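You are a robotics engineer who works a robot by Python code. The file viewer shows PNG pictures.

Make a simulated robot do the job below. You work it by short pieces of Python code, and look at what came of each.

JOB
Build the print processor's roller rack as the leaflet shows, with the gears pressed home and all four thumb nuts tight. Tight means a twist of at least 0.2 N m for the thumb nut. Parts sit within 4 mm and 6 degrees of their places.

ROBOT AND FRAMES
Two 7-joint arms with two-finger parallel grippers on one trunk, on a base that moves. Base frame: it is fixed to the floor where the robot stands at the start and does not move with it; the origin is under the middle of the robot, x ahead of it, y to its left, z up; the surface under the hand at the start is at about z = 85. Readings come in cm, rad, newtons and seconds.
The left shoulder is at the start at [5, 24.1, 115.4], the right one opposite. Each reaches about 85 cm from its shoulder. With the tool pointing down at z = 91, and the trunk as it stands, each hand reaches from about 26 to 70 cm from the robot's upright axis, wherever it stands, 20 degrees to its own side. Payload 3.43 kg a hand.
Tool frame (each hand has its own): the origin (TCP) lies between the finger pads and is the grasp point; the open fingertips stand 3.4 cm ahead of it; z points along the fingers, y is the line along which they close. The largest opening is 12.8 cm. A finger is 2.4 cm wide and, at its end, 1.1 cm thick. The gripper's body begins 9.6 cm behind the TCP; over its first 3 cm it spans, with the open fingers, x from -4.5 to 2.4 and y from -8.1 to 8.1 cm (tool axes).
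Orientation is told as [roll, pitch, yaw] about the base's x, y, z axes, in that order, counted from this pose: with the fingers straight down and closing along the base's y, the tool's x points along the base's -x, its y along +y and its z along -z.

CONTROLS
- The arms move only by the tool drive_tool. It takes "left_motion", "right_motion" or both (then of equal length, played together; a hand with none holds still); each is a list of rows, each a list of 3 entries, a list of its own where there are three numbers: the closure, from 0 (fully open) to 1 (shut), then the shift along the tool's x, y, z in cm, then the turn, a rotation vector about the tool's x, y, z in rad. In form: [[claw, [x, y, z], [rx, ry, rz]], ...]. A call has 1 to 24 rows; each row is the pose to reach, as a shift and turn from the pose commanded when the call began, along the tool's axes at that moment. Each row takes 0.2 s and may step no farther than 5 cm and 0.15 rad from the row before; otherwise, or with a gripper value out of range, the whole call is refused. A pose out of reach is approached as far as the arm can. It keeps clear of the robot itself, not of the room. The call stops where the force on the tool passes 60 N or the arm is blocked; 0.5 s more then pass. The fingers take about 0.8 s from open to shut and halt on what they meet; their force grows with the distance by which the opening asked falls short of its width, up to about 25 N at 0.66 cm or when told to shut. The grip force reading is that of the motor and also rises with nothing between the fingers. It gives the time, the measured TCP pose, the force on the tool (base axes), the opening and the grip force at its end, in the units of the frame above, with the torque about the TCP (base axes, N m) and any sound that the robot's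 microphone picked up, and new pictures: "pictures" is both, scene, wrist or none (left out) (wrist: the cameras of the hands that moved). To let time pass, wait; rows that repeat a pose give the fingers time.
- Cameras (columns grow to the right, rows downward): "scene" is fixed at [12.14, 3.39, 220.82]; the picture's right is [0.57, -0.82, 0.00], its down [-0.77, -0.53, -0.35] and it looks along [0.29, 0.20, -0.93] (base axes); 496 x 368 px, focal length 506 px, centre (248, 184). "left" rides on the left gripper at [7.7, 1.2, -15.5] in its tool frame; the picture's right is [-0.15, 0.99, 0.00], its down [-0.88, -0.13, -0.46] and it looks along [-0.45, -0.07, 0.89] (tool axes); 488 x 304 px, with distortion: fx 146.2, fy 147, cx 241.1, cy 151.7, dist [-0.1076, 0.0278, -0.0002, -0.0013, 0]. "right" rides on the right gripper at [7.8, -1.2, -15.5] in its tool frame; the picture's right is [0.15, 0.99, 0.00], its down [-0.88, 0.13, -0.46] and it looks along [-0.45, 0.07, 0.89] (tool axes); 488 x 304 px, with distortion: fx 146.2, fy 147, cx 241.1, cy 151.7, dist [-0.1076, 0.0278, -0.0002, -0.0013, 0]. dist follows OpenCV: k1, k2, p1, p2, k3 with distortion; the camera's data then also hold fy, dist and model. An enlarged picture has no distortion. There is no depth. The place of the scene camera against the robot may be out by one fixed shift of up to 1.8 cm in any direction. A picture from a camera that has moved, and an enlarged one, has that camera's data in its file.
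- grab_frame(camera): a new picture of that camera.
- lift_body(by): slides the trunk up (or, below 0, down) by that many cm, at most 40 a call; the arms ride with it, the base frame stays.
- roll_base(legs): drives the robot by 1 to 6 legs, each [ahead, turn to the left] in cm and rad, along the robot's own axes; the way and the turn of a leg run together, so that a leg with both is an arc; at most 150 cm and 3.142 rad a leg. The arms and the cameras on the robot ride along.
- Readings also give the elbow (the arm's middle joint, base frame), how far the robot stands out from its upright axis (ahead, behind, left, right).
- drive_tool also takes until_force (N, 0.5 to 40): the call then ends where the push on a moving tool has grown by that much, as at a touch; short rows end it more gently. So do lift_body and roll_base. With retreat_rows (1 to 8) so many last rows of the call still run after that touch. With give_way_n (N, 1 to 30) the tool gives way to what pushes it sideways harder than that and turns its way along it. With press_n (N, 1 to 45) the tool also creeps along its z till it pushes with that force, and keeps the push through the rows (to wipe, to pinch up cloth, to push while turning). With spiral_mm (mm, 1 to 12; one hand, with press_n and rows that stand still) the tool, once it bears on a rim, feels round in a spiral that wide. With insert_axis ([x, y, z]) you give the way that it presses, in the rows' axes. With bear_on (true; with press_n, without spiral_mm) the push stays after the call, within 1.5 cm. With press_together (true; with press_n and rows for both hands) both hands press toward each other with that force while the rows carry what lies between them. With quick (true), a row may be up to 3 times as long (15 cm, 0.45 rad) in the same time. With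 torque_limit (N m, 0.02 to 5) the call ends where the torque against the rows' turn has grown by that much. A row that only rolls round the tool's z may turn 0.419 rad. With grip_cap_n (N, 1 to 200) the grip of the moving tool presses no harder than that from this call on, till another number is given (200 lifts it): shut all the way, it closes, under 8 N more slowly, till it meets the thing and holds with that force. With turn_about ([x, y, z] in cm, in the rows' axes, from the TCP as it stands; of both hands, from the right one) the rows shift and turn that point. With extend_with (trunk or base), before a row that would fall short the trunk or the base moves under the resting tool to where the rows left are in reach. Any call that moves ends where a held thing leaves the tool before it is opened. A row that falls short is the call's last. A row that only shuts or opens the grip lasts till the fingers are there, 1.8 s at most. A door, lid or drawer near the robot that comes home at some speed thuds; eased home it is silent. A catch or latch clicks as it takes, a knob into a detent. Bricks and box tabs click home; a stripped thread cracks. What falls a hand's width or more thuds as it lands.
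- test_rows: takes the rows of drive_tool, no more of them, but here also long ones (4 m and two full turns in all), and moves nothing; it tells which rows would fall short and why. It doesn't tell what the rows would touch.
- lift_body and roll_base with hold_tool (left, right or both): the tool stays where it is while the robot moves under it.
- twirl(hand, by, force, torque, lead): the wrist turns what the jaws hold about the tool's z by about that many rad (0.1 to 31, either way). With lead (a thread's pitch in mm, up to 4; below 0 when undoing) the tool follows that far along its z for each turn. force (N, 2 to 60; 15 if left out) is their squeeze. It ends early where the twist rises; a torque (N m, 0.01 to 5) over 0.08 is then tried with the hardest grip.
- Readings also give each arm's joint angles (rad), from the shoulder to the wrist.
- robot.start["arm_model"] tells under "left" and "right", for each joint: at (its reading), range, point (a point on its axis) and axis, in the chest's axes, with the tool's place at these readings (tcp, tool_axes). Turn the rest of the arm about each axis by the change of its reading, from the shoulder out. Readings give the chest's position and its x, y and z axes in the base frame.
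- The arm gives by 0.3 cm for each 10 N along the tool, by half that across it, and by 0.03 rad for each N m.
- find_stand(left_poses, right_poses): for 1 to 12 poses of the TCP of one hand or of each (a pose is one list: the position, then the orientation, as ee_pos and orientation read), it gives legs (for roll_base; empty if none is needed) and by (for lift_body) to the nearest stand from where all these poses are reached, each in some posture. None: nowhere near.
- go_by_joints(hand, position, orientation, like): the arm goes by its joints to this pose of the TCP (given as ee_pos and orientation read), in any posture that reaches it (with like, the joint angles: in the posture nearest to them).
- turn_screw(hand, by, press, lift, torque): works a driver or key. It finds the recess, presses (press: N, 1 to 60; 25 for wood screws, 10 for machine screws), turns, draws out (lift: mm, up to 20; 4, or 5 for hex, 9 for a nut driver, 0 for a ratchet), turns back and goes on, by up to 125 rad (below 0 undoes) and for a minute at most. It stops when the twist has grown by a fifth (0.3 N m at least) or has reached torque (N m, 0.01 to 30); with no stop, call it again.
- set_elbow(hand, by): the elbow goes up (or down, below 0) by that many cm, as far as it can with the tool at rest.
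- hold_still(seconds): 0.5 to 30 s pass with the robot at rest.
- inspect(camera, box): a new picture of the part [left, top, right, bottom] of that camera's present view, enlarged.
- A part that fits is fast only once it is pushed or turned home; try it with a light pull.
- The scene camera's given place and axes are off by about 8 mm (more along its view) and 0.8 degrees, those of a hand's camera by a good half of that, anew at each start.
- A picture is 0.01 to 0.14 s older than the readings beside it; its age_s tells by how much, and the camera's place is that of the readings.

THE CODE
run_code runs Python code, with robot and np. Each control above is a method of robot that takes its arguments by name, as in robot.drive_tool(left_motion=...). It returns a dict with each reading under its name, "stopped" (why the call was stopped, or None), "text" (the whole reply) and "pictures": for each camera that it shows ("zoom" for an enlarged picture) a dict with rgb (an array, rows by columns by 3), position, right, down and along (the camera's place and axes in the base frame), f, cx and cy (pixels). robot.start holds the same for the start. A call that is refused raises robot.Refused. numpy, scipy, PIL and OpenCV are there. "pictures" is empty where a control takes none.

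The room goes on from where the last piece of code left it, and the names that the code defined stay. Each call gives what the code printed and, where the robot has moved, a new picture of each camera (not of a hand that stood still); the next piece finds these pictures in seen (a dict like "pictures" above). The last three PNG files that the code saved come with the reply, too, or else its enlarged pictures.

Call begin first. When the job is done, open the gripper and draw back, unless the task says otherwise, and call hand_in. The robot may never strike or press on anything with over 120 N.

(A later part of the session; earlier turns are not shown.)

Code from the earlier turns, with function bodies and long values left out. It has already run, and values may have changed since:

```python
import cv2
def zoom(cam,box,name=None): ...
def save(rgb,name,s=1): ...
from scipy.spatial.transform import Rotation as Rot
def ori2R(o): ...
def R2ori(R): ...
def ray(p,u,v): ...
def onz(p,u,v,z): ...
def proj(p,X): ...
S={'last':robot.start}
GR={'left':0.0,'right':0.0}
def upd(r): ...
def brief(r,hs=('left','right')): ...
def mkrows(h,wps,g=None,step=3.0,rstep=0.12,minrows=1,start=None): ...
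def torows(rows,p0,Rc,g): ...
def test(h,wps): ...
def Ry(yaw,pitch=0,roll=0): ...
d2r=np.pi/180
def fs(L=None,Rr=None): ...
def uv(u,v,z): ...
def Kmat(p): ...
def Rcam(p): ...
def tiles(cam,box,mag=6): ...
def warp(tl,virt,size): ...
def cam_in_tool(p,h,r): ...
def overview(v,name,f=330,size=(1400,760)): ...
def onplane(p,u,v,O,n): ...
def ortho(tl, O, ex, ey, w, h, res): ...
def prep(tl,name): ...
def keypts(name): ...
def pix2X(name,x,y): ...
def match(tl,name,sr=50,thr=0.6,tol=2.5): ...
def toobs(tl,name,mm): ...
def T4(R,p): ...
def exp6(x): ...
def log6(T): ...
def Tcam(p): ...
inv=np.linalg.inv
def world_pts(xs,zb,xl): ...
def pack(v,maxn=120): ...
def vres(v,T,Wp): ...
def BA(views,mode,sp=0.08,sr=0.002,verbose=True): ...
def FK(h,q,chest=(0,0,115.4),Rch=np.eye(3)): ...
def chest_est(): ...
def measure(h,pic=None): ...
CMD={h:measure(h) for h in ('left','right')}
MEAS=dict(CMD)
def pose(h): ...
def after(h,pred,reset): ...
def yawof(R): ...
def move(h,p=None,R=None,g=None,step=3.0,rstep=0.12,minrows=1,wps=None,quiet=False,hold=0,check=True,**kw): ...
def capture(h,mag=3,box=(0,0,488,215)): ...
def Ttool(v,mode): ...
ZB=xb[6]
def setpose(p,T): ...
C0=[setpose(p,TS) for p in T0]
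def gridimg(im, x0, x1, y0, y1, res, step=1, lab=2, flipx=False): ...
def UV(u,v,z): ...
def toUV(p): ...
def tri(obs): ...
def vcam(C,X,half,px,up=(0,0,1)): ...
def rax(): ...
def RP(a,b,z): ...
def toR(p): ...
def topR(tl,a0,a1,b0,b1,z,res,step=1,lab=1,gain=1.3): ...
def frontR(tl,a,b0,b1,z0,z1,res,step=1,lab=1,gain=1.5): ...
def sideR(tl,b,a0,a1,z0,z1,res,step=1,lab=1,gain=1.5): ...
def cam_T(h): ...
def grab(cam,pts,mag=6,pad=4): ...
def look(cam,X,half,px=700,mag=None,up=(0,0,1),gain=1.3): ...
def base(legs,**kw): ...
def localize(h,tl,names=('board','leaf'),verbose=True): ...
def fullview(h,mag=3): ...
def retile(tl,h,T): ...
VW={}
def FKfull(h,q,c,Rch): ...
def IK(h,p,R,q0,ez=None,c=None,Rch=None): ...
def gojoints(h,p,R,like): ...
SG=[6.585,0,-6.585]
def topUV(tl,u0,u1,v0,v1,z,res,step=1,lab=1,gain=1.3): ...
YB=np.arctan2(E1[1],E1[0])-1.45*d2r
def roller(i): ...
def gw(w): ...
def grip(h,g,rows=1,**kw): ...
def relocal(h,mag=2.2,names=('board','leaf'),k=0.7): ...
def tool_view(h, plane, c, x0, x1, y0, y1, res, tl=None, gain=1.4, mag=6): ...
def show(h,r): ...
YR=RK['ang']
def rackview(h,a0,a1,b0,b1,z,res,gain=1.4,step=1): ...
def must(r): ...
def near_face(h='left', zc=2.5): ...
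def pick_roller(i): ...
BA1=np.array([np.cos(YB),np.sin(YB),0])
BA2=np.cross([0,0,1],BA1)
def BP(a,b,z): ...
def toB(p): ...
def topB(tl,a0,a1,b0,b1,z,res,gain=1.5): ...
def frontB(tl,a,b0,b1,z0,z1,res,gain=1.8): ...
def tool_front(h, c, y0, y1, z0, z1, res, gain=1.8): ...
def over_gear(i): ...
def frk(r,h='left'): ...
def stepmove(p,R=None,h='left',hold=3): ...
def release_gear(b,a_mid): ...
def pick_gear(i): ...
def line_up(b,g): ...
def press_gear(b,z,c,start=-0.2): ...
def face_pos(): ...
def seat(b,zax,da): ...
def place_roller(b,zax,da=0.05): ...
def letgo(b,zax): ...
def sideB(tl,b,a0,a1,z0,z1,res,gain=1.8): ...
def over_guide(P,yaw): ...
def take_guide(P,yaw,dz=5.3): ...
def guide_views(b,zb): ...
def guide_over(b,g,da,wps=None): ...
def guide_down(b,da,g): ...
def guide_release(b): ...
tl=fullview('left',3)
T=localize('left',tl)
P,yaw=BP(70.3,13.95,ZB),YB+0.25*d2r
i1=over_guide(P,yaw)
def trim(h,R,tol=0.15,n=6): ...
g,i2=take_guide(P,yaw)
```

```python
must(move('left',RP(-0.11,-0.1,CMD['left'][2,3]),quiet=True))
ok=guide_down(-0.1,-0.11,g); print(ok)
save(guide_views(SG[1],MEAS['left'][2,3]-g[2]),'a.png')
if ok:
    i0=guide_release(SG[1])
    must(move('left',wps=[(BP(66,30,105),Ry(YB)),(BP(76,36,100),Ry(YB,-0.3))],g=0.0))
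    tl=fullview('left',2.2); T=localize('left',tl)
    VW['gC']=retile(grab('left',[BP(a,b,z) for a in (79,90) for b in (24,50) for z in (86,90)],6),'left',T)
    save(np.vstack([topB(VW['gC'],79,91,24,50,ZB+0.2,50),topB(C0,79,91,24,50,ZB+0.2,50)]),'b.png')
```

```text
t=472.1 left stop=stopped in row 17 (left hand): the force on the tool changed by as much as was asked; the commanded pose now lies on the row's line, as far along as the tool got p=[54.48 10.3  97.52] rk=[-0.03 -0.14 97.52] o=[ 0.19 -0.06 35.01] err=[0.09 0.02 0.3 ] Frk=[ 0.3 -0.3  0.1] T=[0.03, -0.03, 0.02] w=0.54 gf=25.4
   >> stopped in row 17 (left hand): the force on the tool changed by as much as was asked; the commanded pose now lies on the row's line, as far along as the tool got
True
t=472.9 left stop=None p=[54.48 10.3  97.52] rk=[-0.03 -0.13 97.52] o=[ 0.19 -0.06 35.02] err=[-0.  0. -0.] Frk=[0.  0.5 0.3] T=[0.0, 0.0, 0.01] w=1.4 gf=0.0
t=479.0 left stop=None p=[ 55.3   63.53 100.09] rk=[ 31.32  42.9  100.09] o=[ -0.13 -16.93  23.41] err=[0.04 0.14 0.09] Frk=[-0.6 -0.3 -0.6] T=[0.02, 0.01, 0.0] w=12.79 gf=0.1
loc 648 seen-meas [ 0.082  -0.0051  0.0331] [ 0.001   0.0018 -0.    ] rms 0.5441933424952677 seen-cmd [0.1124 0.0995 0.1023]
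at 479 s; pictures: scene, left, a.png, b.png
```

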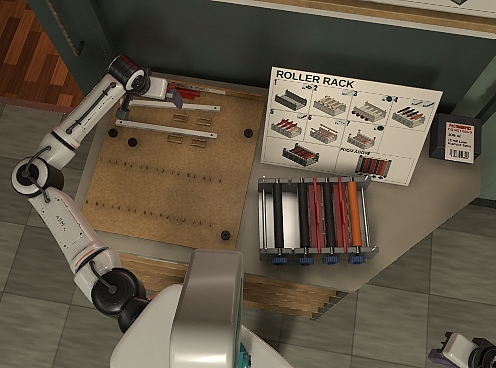

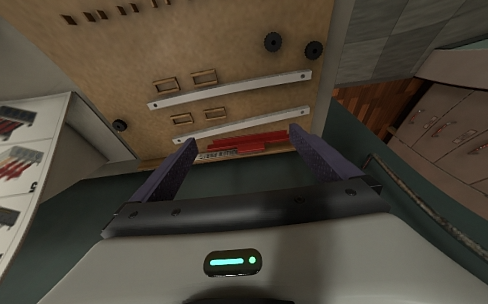

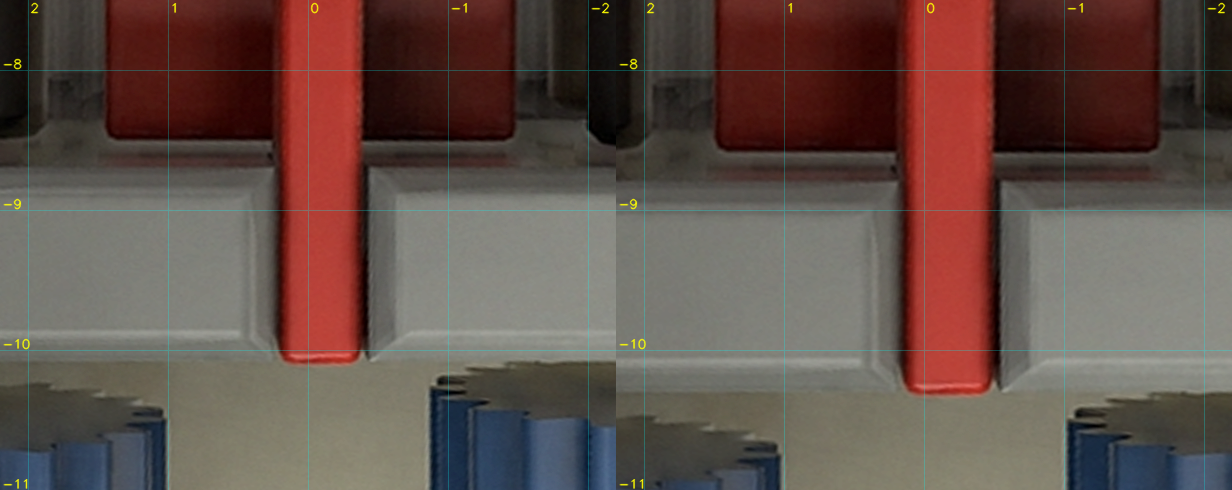

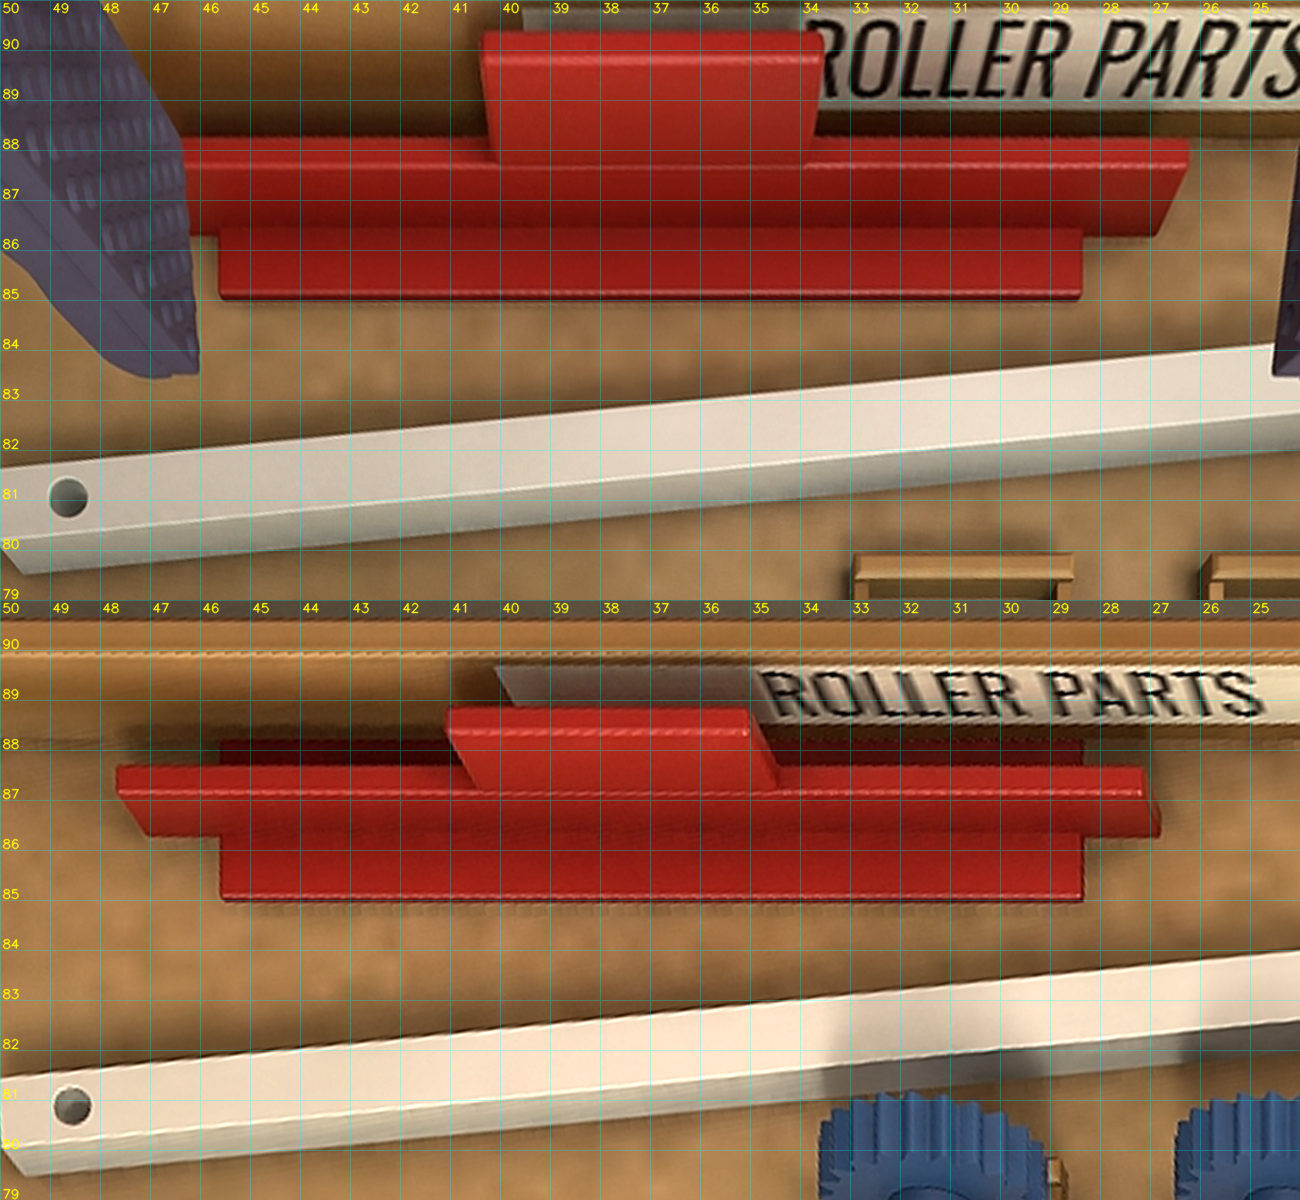

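```python
pt=-26*d2r; Rg=Ry(YB,pt); zt=Rg[:,2]
tip=BP(86.5,37.0,ZB+2.2); Pg=tip-3.4*zt
must(move('left',Pg+[0,0,4],Rg,g=gw(7.0)))
T=relocal('left')
must(move('left',Pg+[0,0,2.6],Rg))
a=look('left',BP(86.6,37,ZB+3),6,800); save(a['rgb'],'a.png')
save(topB(grab('left',[BP(a,b,z) for a in (82,92) for b in (30,44) for z in (86,90)],6),82,92,30,44,ZB+4.0,60),'b.png')
```

```text
t=480.3 left stop=None p=[63.12 68.05 95.43] rk=[40.32 42.08 95.43] o=[ -0.12 -25.74  23.58] err=[0.   0.14 0.12] Frk=[0.5 0.  0.2] T=[0.01, 0.02, -0.05] w=6.96 gf=0.1
loc 357 seen-meas [ 0.0634 -0.0922  0.0298] [0.0004 0.0013 0.0003] rms 0.589090295839803 seen-cmd [0.0653 0.0116 0.1174]
t=480.9 left stop=None p=[63.14 67.92 93.85] rk=[40.26 41.96 93.85] o=[  0.05 -25.97  23.63] err=[ 0.03  0.01 -0.07] Frk=[0.2 0.5 0.3] T=[-0.02, 0.02, 0.01] w=6.96 gf=0.1
at 481 s; pictures: scene, left, a.png, b.png
```

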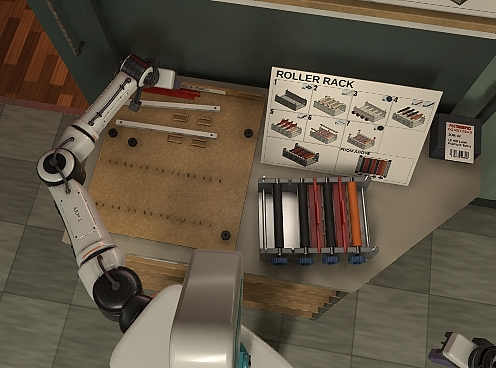

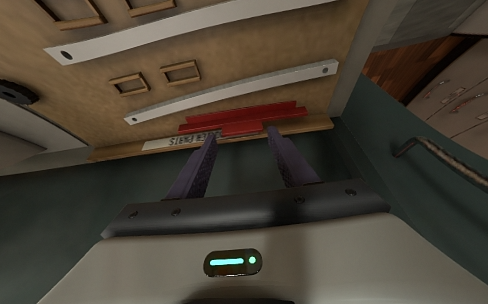

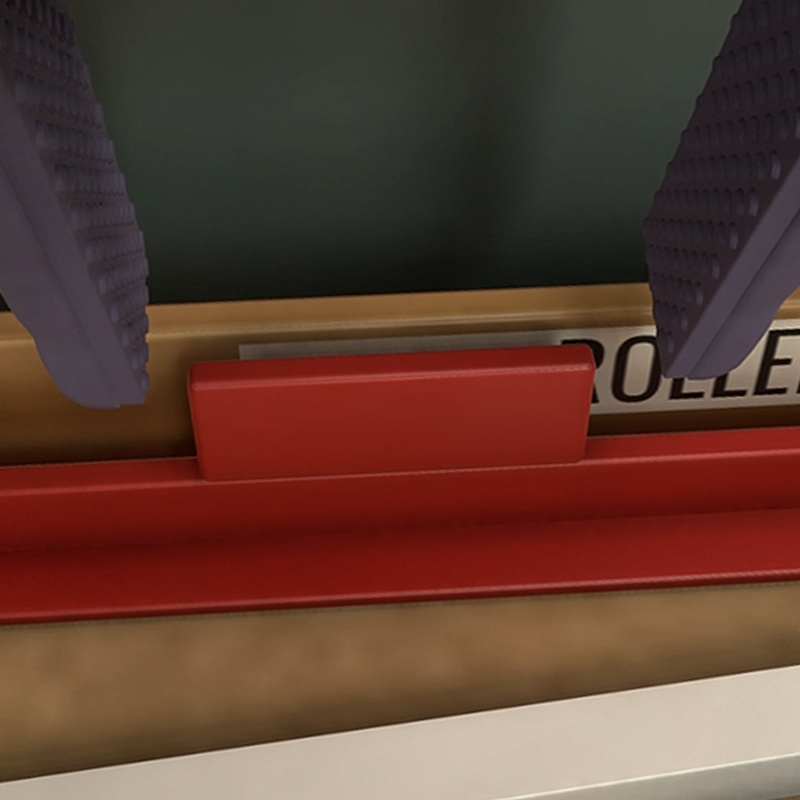

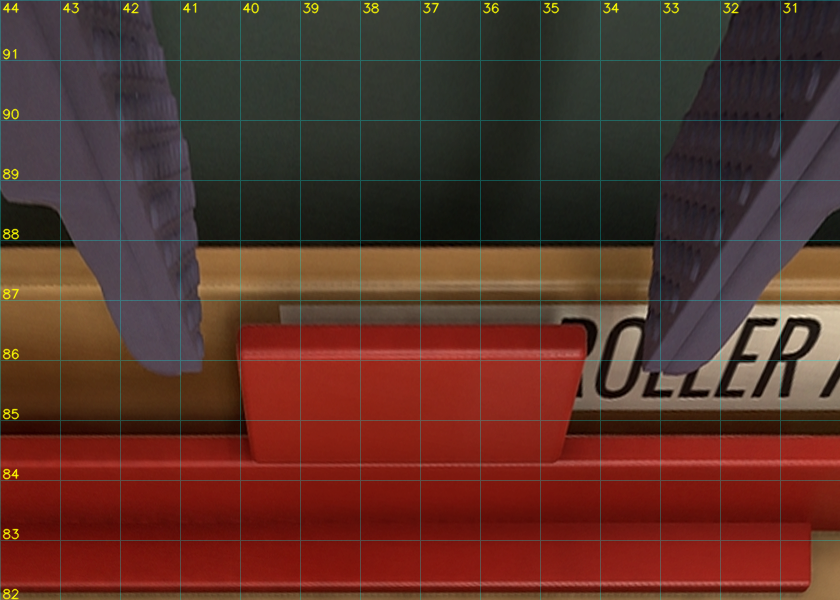

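```python
Pg=Pg+0.05*BA2-[0,0,0.1]
r=move('left',Pg,Rg,step=0.5,until_force=4)
if not r['stopped']:
    r=grip('left',1.0)
    if 5.6<r['left_gripper_width']<6.2:
        must(move('left',wps=[(Pg-0.15*BA1+[0,0,0.5],None),(Pg-0.5*BA1+[0,0,5],None)],step=0.7,until_force=6))
        a=look('left',BP(86.1,37,ZB+7),8,800); save(a['rgb'],'a.png')
```

```text
t=482.8 left stop=None p=[62.97 67.75 91.07] rk=[40.02 41.92 91.07] o=[ -0.07 -26.39  23.65] err=[-0.13 -0.21 -0.15] Frk=[-0.7 -0.1 -0.7] T=[0.02, -0.01, 0.01] w=6.96 gf=0.0
t=483.9 left stop=None p=[62.97 67.75 91.07] rk=[40.03 41.92 91.07] o=[ -0.06 -26.39  23.66] err=[-0.09 -0.15 -0.11] Frk=[-0.1  0.2 -0.2] T=[0.02, -0.01, 0.03] w=5.94 gf=25.4
t=486.4 left stop=None p=[62.58 67.82 96.13] rk=[39.75 42.2  96.13] o=[  0.14 -26.33  23.41] err=[-0.05  0.06 -0.08] Frk=[ 0.3 -0.1 -0.1] T=[-0.03, 0.01, -0.01] w=5.94 gf=25.3
at 486 s; pictures: scene, left, a.png
```

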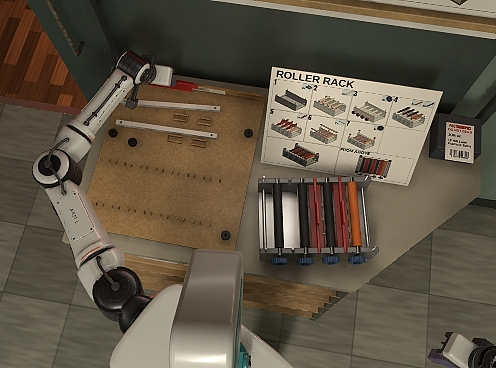

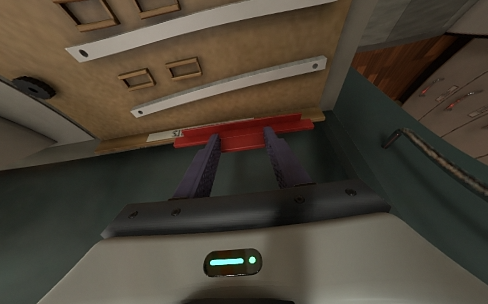

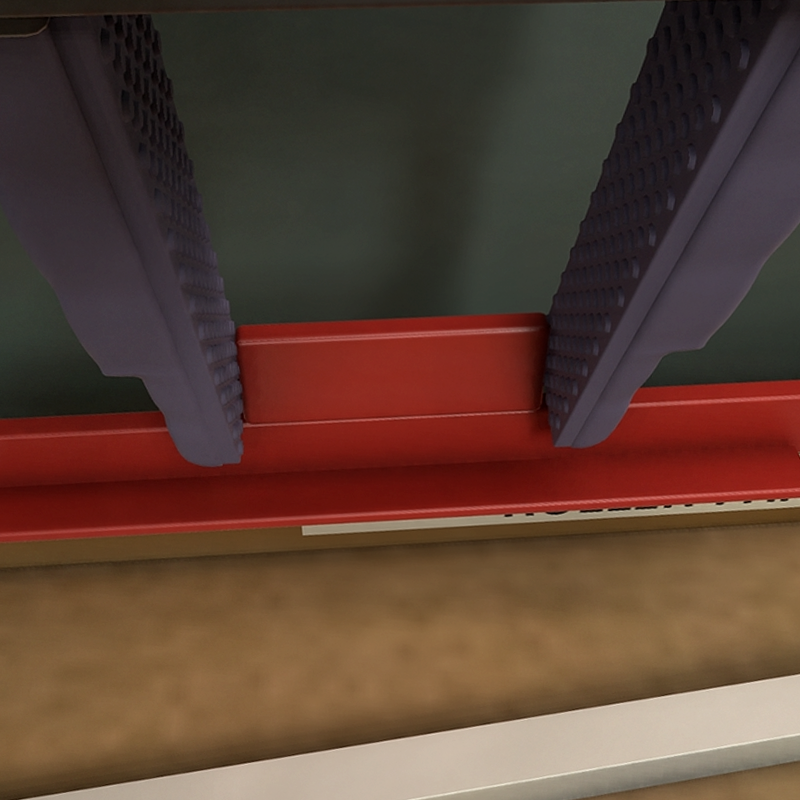

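```python
Pd=Pg+(66-86.62)*BA1+(26-37.0)*BA2
must(move('left',wps=[(Pd+[0,0,5],Rg),(Pd+[0,0,0.8],None)],step=2.5))
r=move('left',Pd+[0,0,-0.5],step=0.15,until_force=4)
grip('left',gw(7.0))
must(move('left',Pd+[0,0,7],step=2))
P,yaw=BP(66,26,ZB),YB-np.pi/2
i1=over_guide(P,yaw); save(i1,'a.png')
```

```text
t=489.2 left stop=None p=[48.49 49.69 91.99] rk=[17.78 35.5  91.99] o=[ -0.02 -25.87  23.7 ] err=[-0.1   0.06 -0.03] Frk=[ 0.2 -0.5 -1. ] T=[0.02, -0.03, 0.0] w=5.94 gf=25.0
t=491.5 left stop=stopped in row 9 (left hand): the force on the tool changed by as much as was asked; the commanded pose now lies on the row's line, as far along as the tool got p=[48.6  49.59 91.09] rk=[17.81 35.36 91.09] o=[  0.13 -26.15  23.58] err=[ 0.01 -0.04  0.37] Frk=[ 0.2 -0.1 -0.2] T=[-0.01, -0.01, 0.01] w=5.94 gf=24.5
   >> stopped in row 9 (left hand): the force on the tool changed by as much as was asked; the commanded pose now lies on the row's line, as far along as the tool got
t=492.3 left stop=None p=[48.6  49.59 91.09] rk=[17.81 35.36 91.09] o=[  0.14 -26.15  23.58] err=[-0.  0. -0.] Frk=[0.  0.1 0.1] T=[-0.02, 0.01, -0.01] w=7.01 gf=0.1
t=493.6 left stop=None p=[48.55 49.74 98.26] rk=[17.85 35.52 98.26] o=[  0.17 -26.19  23.58] err=[-0.05  0.11  0.05] Frk=[-0.3  0.1  0.1] T=[0.0, -0.02, -0.02] w=7.01 gf=0.0
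loc 392 seen-meas [-0.0161  0.0477  0.0603] [0.0005 0.0005 0.0004] rms 0.6240031547092546 seen-cmd [-0.0418  0.0105 -0.0674]
t=498.4 left stop=None p=[50.11 50.24 94.24] rk=[19.42 35.02 94.24] o=[ -0.21  -0.16 -66.29] err=[ 0.02  0.01 -0.02] Frk=[-0.7  0.5 -0.6] T=[0.01, -0.02, -0.01] w=1.57 gf=0.1
at 498 s; pictures: scene, left, a.png
```

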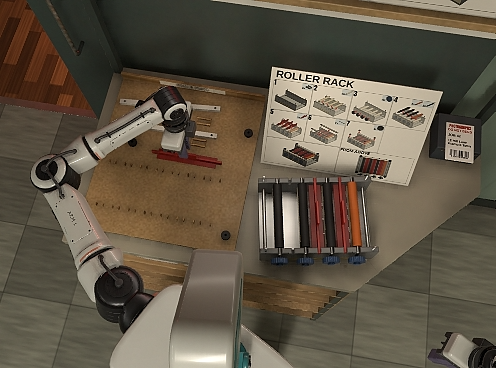

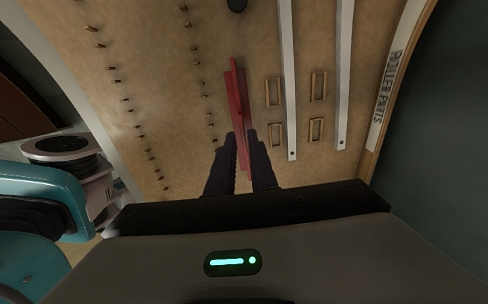

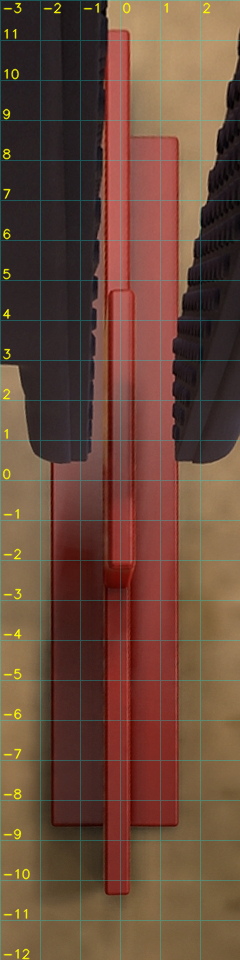

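```python
P=BP(66.12,26.03,ZB)
g,i2=take_guide(P,yaw); save(i2,'a.png')
if not 0.35<S['last']['left_gripper_width']<0.7: raise RuntimeError('no grip')
p=CMD['left'][:3,3]
save(guide_over(SG[0],g,g[0]-0.05,wps=[([p[0],p[1],105],None),(BP(62,20,105),Ry(YB))]),'b.png')
```

```text
t=500.0 left stop=None p=[50.28 50.34 91.37] rk=[19.62 35.   91.37] o=[ -0.11  -0.27 -66.34] err=[0.09 0.03 0.01] Frk=[ 0.   0.4 -0.5] T=[-0.01, -0.02, 0.01] w=1.57 gf=0.0
trim 5 [0.01 0.18 0.29] [19.58 34.95 91.37]
t=504.2 left stop=None p=[50.3  50.28 91.39] rk=[19.6  34.95 91.39] o=[ -0.16   0.08 -66.14] err=[ 0.09 -0.03  0.02] Frk=[-0.   0.1  0.2] T=[0.03, -0.03, -0.01] w=0.48 gf=24.9
loc 292 seen-meas [-0.0508 -0.0497  0.0347] [0.0011 0.0011 0.0014] rms 0.8583798723502531 seen-cmd [ 0.0169 -0.0718  0.0518]
guide bottom centre in tool [ 0.0771 -0.0082  5.3604]
t=505.3 left stop=None p=[50.19 50.48 94.39] rk=[19.63 35.17 94.39] o=[ -0.14   0.14 -66.19] err=[0.   0.18 0.03] Frk=[0.3 0.1 0.1] T=[0.02, 0.0, 0.02] w=0.48 gf=25.3
loc 462 seen-meas [-0.0358 -0.0211  0.0491] [0.0017 0.001  0.0017] rms 0.3408284111320646 seen-cmd [-0.15   -0.0231 -0.1068]
t=513.4 left stop=None p=[50.7  15.83 99.67] rk=[ 0.07  6.57 99.67] o=[ 0.22  0.22 35.12] err=[0.04 0.01 0.03] Frk=[ 0.  -0.3 -0.9] T=[0.03, -0.02, 0.01] w=0.48 gf=24.7
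trim 5 [-0.03 -0.23 -0.03] [ 0.16  6.63 99.77]
loc 459 seen-meas [-0.0147 -0.0246 -0.0177] [0.0014 0.0015 0.0013] rms 0.34865984359236374 seen-cmd [0.0587 0.0853 0.1069]
loc [ 0.1339  6.617  99.7557] cmd [ 0.0368  6.5811 99.6488]
at 517 s; pictures: scene, left, a.png, b.png
```

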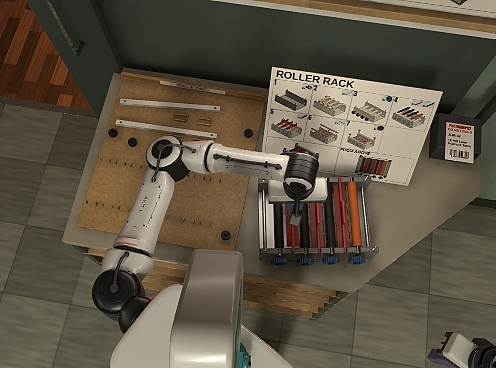

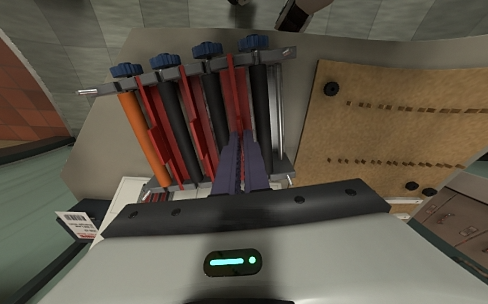

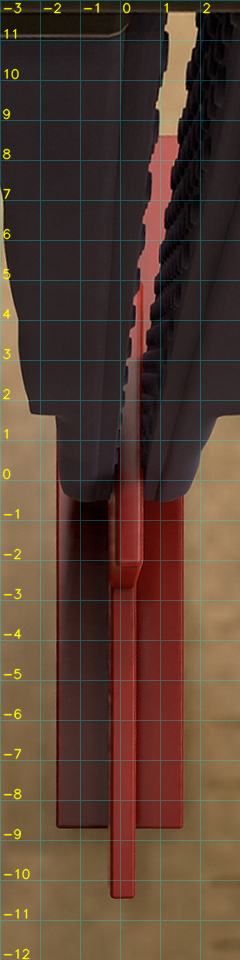

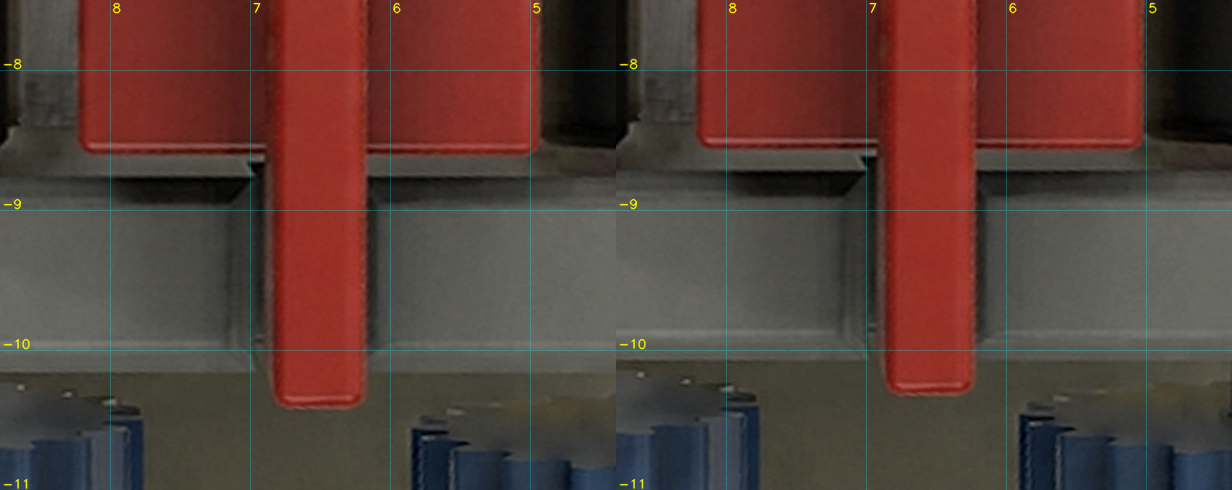

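```python
ok=guide_down(6.59,-0.01,g); print(ok)
if ok:
    i0=guide_release(SG[0])
    must(move('left',RP(2,0,106),Ry(YR),g=0))
    T=relocal('left')
    save(rackview('left',-14,12,-16,16,93.9,45,gain=1.3),'a.png')
```

```text
t=520.9 left stop=stopped in row 17 (left hand): the force on the tool changed by as much as was asked; the commanded pose now lies on the row's line, as far along as the tool got p=[50.74 15.83 97.48] rk=[ 0.1   6.54 97.48] o=[-0.14 -0.07 35.22] err=[0.12 0.02 0.32] Frk=[-0.1 -0.  -0.3] T=[0.01, 0.02, -0.01] w=0.48 gf=24.9
   >> stopped in row 17 (left hand): the force on the tool changed by as much as was asked; the commanded pose now lies on the row's line, as far along as the tool got
True
t=521.6 left stop=None p=[50.74 15.82 97.48] rk=[ 0.09  6.54 97.48] o=[-0.13 -0.07 35.21] err=[-0.   -0.01 -0.  ] Frk=[ 0.  -0.2  0. ] T=[0.01, -0.01, -0.03] w=1.42 gf=0.0
t=524.6 left stop=None p=[ 56.    11.67 106.01] rk=[  2.     0.11 106.01] o=[ 0.17  0.25 35.23] err=[-0.06  0.09  0.01] Frk=[-0.5  0.3  0.2] T=[-0.02, 0.0, -0.03] w=12.74 gf=0.0
loc 590 seen-meas [-0.0959  0.1194  0.1387] [ 0.001  -0.0013  0.0013] rms 0.3094132490019992 seen-cmd [-0.1438  0.1838  0.1474]
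at 525 s; pictures: scene, left, a.png
```

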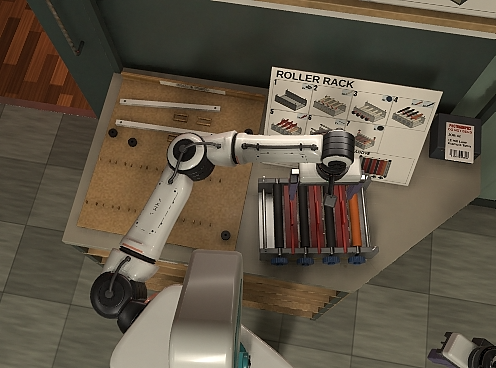

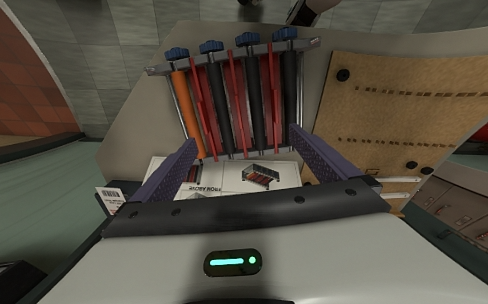

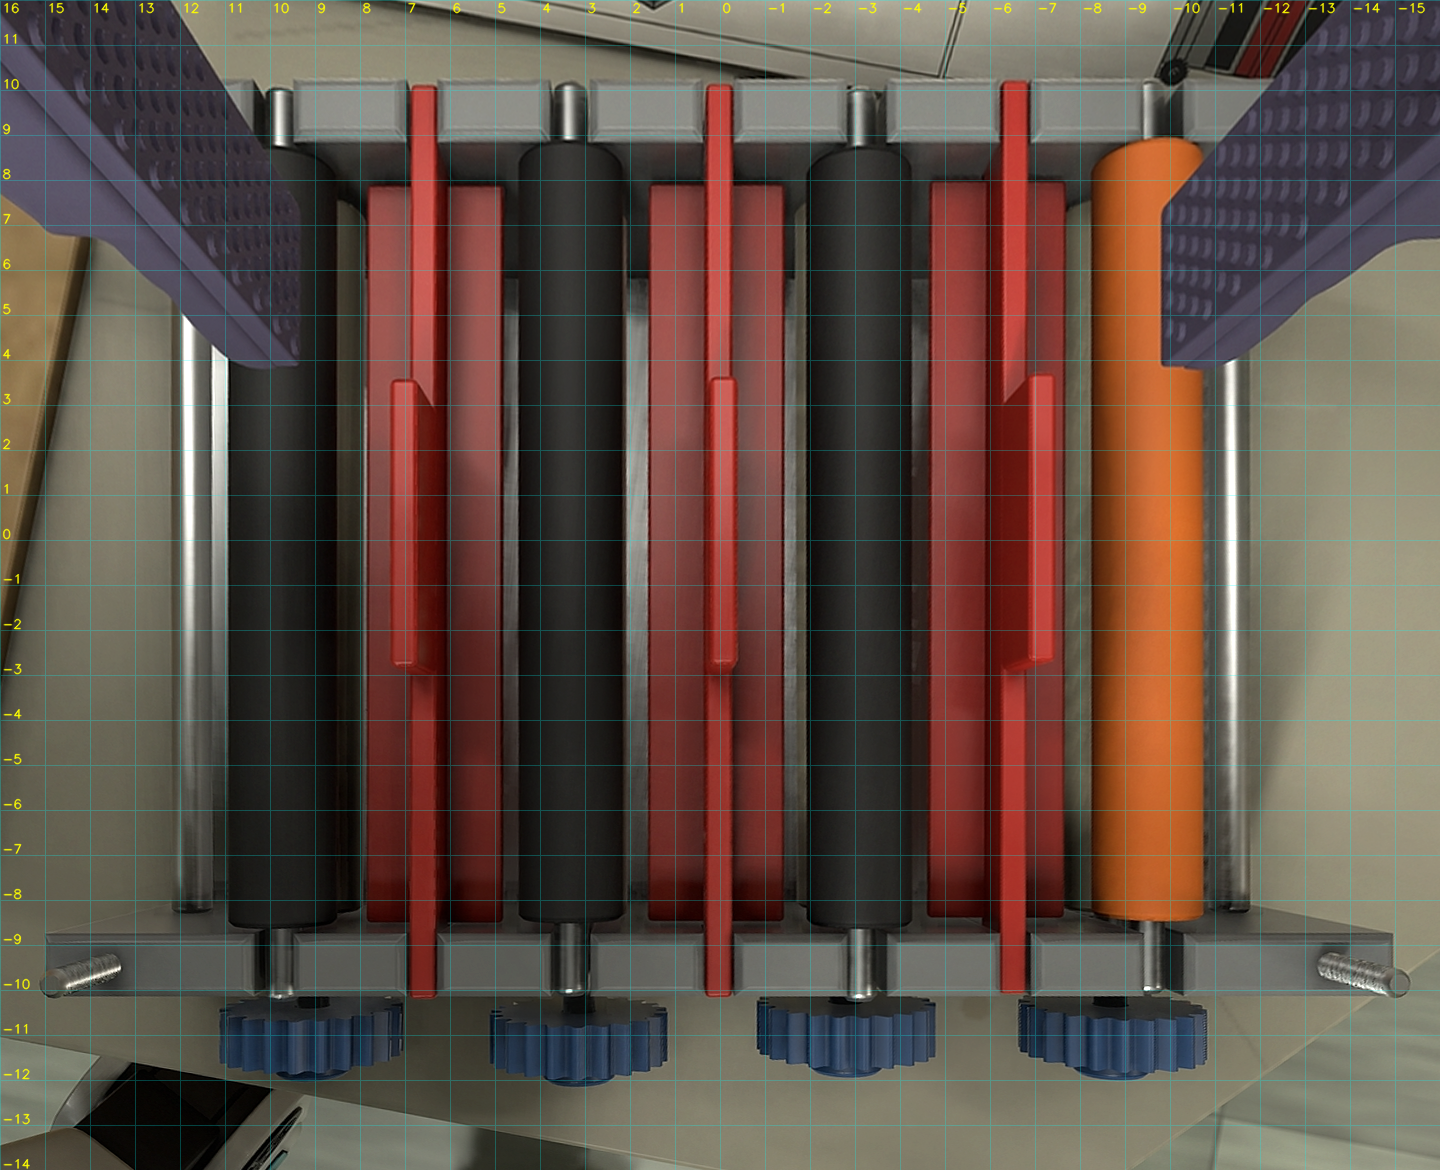

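```python
VW['rk3']=grab('left',[RP(a,b,z) for a in (-11,-8) for b in (-15,15) for z in (94,97)],6)
def patch(tl,X,half=1.5,res=80,e1=None,e2=None,gain=1.5):
    e1=BA1 if e1 is None else e1; e2=np.cross([0,0,1],e1)
    im,_=ortho(tl,np.array(X)-half*e1+half*e2,-e2,e1,2*half,2*half,res); im=np.ascontiguousarray(np.clip(im*float(gain),0,255).astype(np.uint8))
    n=im.shape[0]; ov=im.copy()
    for k in np.arange(-np.floor(half*2)/2,half+0.01,0.5):
        x=int(round(n/2+k*res)); col=(255,255,0) if abs(k)<1e-6 else (0,255,255)
        cv2.line(ov,(x,0),(x,n),col,1); cv2.line(ov,(0,x),(n,x),col,1)
    return cv2.addWeighted(im,0.65,ov,0.35,0)
H=[BP(73.3,47.5,ZB+1),BP(74.1,20.5,ZB+1),BP(80.4,48.3,ZB+1),BP(83.1,21.4,ZB+1)]
rows=[np.hstack([patch(t,X) for X in H]) for t in (C0,VW['b2'],VW['gearF_full'])]
save(np.vstack(rows),'a.png')
A_,B_=rax()
ST=[(-9.48,13.47),(-9.48,-13.47),(9.48,13.47),(9.48,-13.47)]
rows=[np.hstack([patch(t,RP(a,b,96.5),e1=A_) for a,b in ST]) for t in (C0,VW['rk1'],VW['rk2'],VW['rk3'])]
save(np.vstack(rows),'b.png')
```

```text
at 525 s; pictures: a.png, b.png
```

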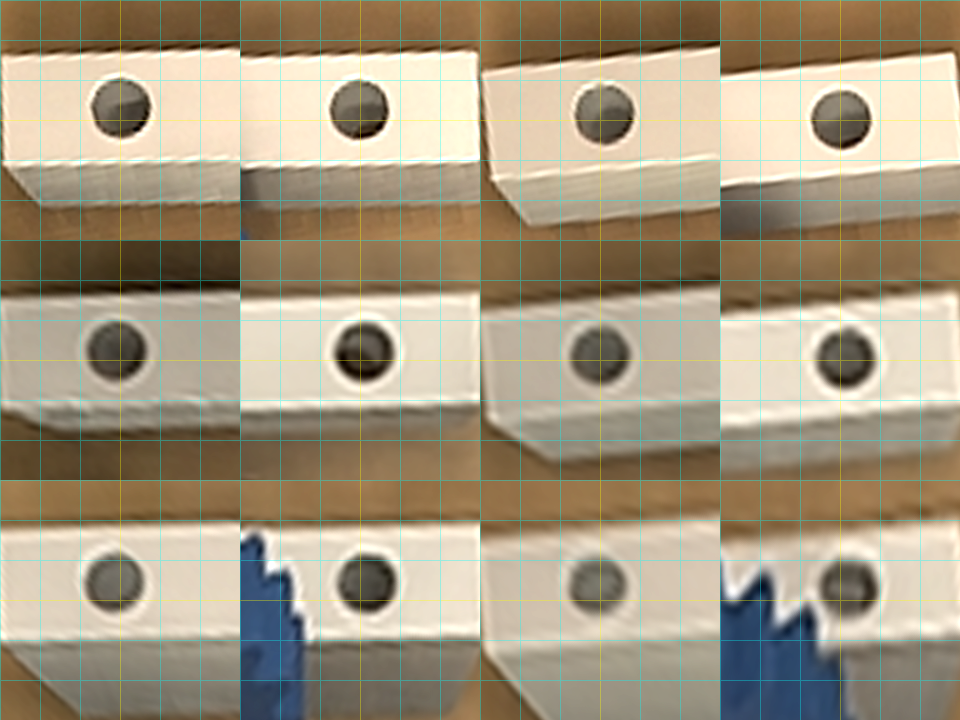

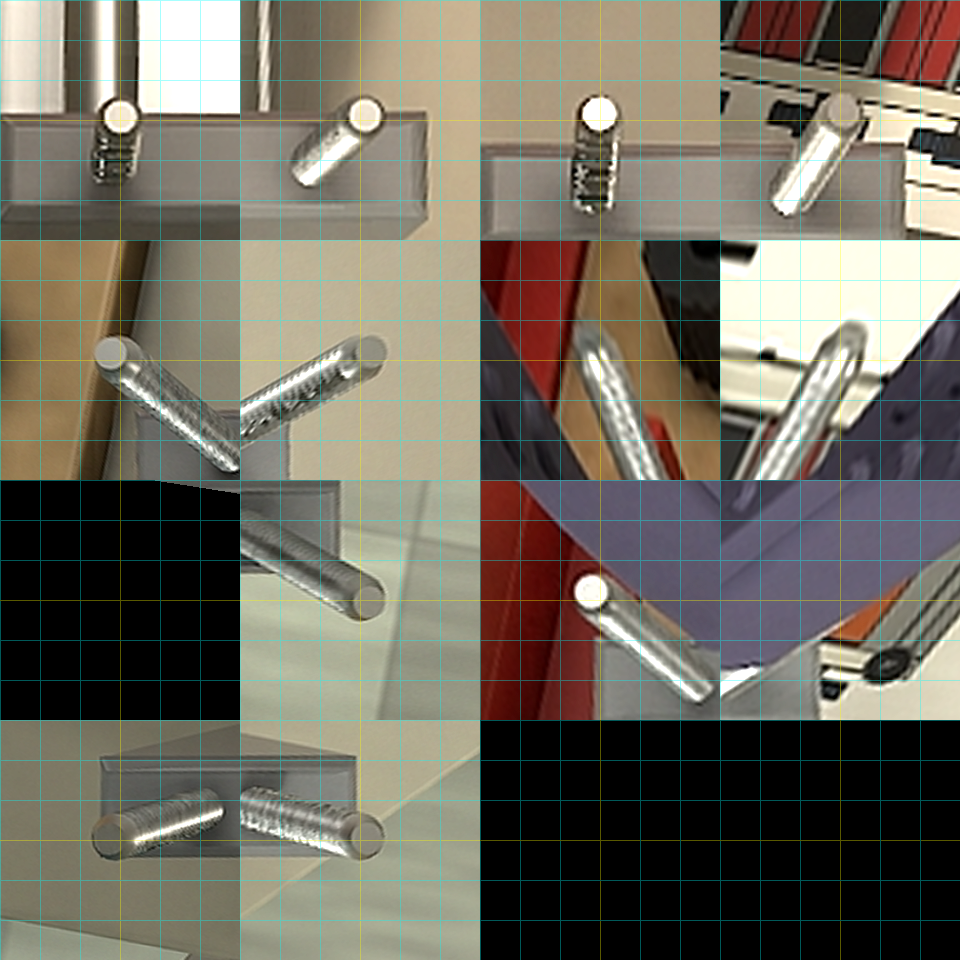

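```python
def pray(tl,X,px,e1=None,half=1.5,res=80):
    e1=BA1 if e1 is None else e1; e2=np.cross([0,0,1],e1)
    Q=np.array(X)+(half*res-px[1])/res*e1+(half*res-px[0])/res*e2; C=np.array(tl[0]['position']); d=Q-C
    return C,d/np.linalg.norm(d)
hp=[[(121,107),(119,109),(124,114),(121,119)],[(117,111),(123,111),(120,115),(126,117)],[(114,103),(127,103),(118,106),(129,109)]]
HO=[]
for j in range(4):
    X,e=tri([pray(t,H[j],hp[i][j]) for i,t in enumerate((C0,VW['b2'],VW['gearF_full']))]); HO.append(X); print(toB(X),np.round(e,3))
print(np.linalg.norm(HO[0]-HO[1]),np.linalg.norm(HO[2]-HO[3]))
sp=[[(120,115),(125,115),(118,113),(123,110)],[(111,113),(131,111),None,None],[None,(128,123),(111,112),None],[(108,117),(128,115),None,None]]
for j in range(3):
    X,e=tri([pray(t,RP(*ST[j],96.5),sp[i][j],A_) for i,t in enumerate((C0,VW['rk1'],VW['rk2'],VW['rk3'])) if sp[i][j]]); print(toR(X),np.round(e,3))
def bar_pose(h0,h1):
    d=h1-h0; return (h0+h1)/2,np.arctan2(d[1],d[0])
Pb,yb=bar_pose(HO[0],HO[1]); print(toB(Pb),yb/d2r)
Pb2,yb2=bar_pose(HO[2],HO[3]); print(toB(Pb2),yb2/d2r)
```

```text
[73.3759 47.4292 87.2236] [0.013 0.006 0.007]
[74.1602 20.4796 87.2294] [0.003 0.009 0.011]
[80.3973 48.194  87.2084] [0.003 0.008 0.006]
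[83.0324 21.3458 87.2248] [0.013 0.015 0.015]
26.96106637061447 26.977230680800904
[-9.4429 13.5061 96.6393] [0.032 0.024 0.048]
[ -9.4364 -13.4929  96.6236] [0.013 0.004 0.033 0.039]
[ 9.5094 13.5    96.6489] [0. 0.]
[73.768  33.9544 87.2265] -64.7555712495197
[81.7148 34.7699 87.2166] -60.81706433272139
at 525 s; pictures: none, as the robot has not moved
```

```python
def fwd(yaw): return np.array([np.cos(yaw),np.sin(yaw),0])
def over_bar(Pc,yaw,off):
    P=np.array([Pc[0],Pc[1],ZB])-off*fwd(yaw); p,_=pose('left')
    must(move('left',wps=[([p[0],p[1],max(p[2],104)],None),([P[0],P[1],102],Ry(yaw)),(P+[0,0,6.6],None)],g=gw(2.5),quiet=True))
    relocal('left')
    must(move('left',P+[0,0,6.0],Ry(yaw)))
    return P,tool_view('left','z',6.0-1.16,-3,3,-16,11,40)
P,i1=over_bar(Pb,yb,0.6); save(i1,'a.png')
```

```text
loc 257 seen-meas [ 0.0226 -0.0336  0.0224] [ 0.0008 -0.0005 -0.0001] rms 0.8136845255326756 seen-cmd [ 0.1101 -0.1487 -0.0156]
t=530.9 left stop=None p=[53.9  61.07 92.07] rk=[28.76 41.69 92.07] o=[  0.25  -0.09 -64.8 ] err=[ 0.13 -0.1   0.01] Frk=[ 0.9 -0.1  0. ] T=[0.02, -0.01, 0.03] w=2.47 gf=0.1
at 531 s; pictures: scene, left, a.png
```

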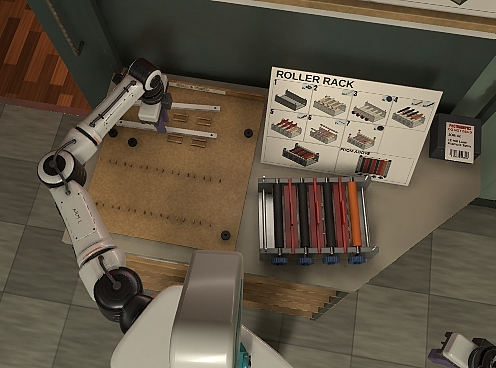

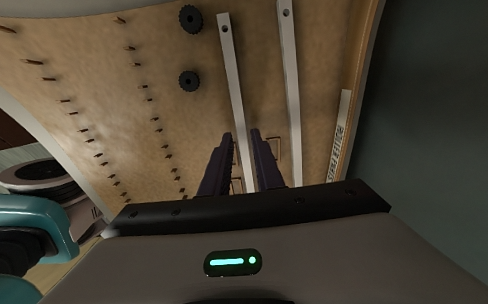

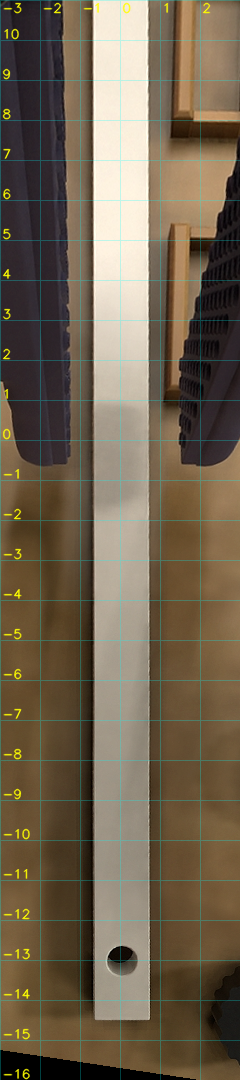

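```python
def take_bar(P,yaw,holes):
    must(move('left',P+[0,0,3.62],Ry(yaw),step=0.8,until_force=5))
    trim('left',Ry(yaw),tol=0.2,n=3)
    r=grip('left',1.0)
    if not 1.1<r['left_gripper_width']<1.55: raise RuntimeError('bad grip')
    T=relocal('left'); hs=[(inv(MEAS['left'])@np.r_[X,1])[:3] for X in holes]; print('holes in tool',hs)
    must(move('left',P+[0,0,7],step=1.0,hold=2))
    zt=np.mean([h[2] for h in hs])
    return hs,np.hstack([tool_view('left','z',zt,-2,2,-hs[0][0]-2,-hs[0][0]+2,120),tool_view('left','z',zt,-2,2,4,8,120)])
P=P-0.2*fwd(yb)
hs,i2=take_bar(P,yb,HO[:2]); save(i2,'a.png')
```

```text
t=532.2 left stop=None p=[53.82 61.39 89.63] rk=[28.88 41.99 89.63] o=[  0.06  -0.12 -64.84] err=[ 0.14  0.04 -0.05] Frk=[-0.2  1.1  0.7] T=[-0.03, -0.01, -0.02] w=2.47 gf=0.0
trim 0 [-0.08 -0.1  -0.08] [28.88 41.99 89.63]
t=532.7 left stop=None p=[53.84 61.38 89.62] rk=[28.9  41.98 89.62] o=[  0.06  -0.13 -64.85] err=[ 0.12  0.02 -0.04] Frk=[-0.1  0.2  0.3] T=[0.0, -0.01, 0.03] w=1.32 gf=24.8
loc 251 seen-meas [-0.0771 -0.0055 -0.0439] [-0.0014  0.0004  0.0001] rms 0.8773567890722437 seen-cmd [ 0.0147  0.0117 -0.0773]
holes in tool [array([12.6939, -0.1119,  2.3319]), array([-14.2671,  -0.0645,   2.3769])]
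t=534.0 left stop=None p=[53.64 61.41 93.03] rk=[28.75 42.11 93.03] o=[  0.19  -0.07 -64.77] err=[-0.04  0.06 -0.03] Frk=[ 0.  0. -1.] T=[-0.02, -0.03, -0.01] w=1.31 gf=24.6
at 534 s; pictures: scene, left, a.png
```

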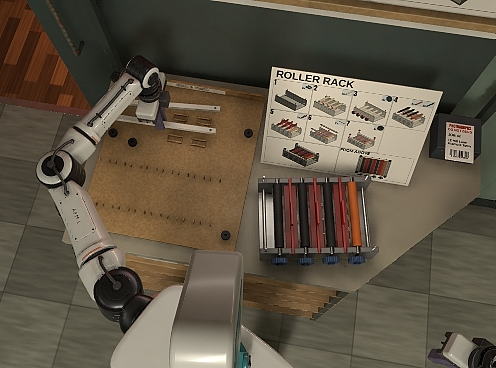

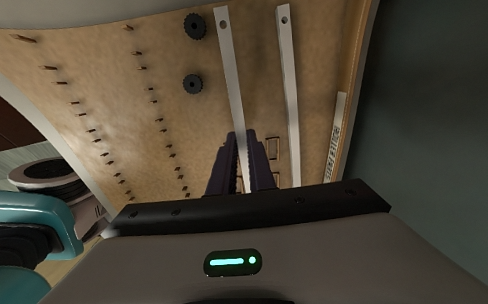

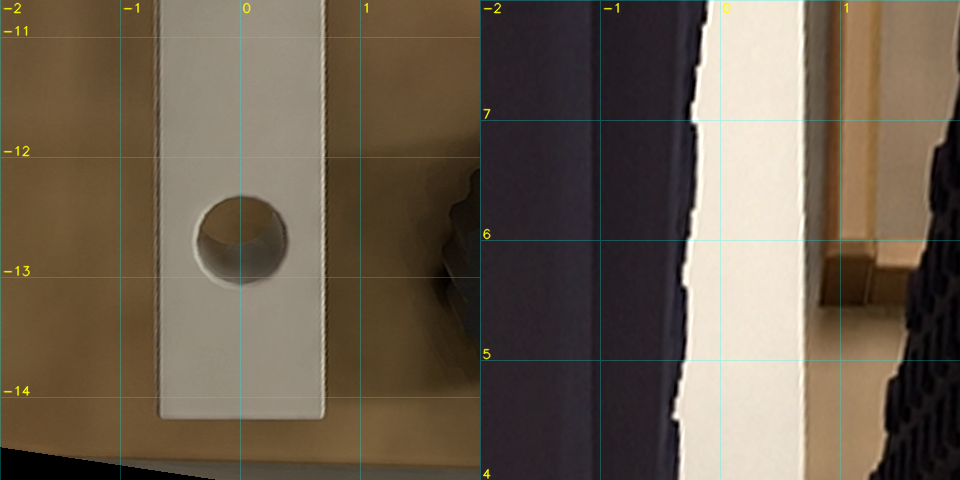

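```python
YRB=YR-np.pi/2
def bar_over(a,hs):
    p,_=pose('left'); b=13.5-hs[0][0]; zb=np.mean([h[2] for h in hs])+1.16
    must(move('left',wps=[([p[0],p[1],104],None),(BP(60,28,105),Ry(YRB)),(RP(a,b,105),None),(RP(a,b,96.63+1.3+zb),None)],step=2.5,quiet=True))
    relocal('left')
    must(move('left',RP(a,b,96.63+0.35+zb),Ry(YRB),step=0.5))
    trim('left',Ry(YRB),tol=0.12)
    return b,zb
def bar_check(a,hs,zb):
    T=relocal('left',k=0.0); M=MEAS['left']; print('cmd',toR(CMD['left'][:3,3]))
    for x in (hs[0][0],hs[0][0]-26.98): print('hole at',toR((M@np.array([x,-0.01,zb,1]))[:3]))
    ztop=M[2,3]-zb+1.16; ims=[]
    for cam,b in (('left',13.5),('scene',13.5),('scene',-13.5)):
        tl=grab(cam,[RP(a+i,b+j,z) for i in (-1.6,1.6) for j in (-1.6,1.6) for z in (96.6,ztop)],6)
        ims.append(np.vstack([patch(tl,RP(a,b,ztop),e1=A_,res=110),patch(tl,RP(a,b,96.63),e1=A_,res=110)]))
    return np.hstack(ims)
b,zb=bar_over(9.51,hs); save(bar_check(9.51,hs,zb),'a.png')
```

```text
loc 145 seen-meas [-0.0596  0.0407  0.1291] [ 0.0007  0.0007 -0.0003] rms 0.4550523831726864 seen-cmd [-0.03    0.1439  0.0167]
t=541.4 left stop=None p=[ 61.7   16.44 100.46] rk=[  9.41   0.72 100.46] o=[ -0.14   0.13 -54.77] err=[-0.04 -0.13 -0.03] Frk=[-0.3 -0.3 -0.1] T=[0.01, -0.02, -0.02] w=1.31 gf=24.6
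trim 5 [-0.2  -0.19  0.21] [  9.47   0.64 100.42]
loc 110 seen-meas [-0.0478  0.0424  0.0578] [-0. -0. -0.] rms 0.33243258537331016 seen-cmd [ 0.0213 -0.0831 -0.0073]
cmd [  9.4844   0.7857 100.4863]
hole at [ 9.4002 13.3825 96.9044]
hole at [  9.4992 -13.597   97.0324]
at 545 s; pictures: scene, left, a.png
```

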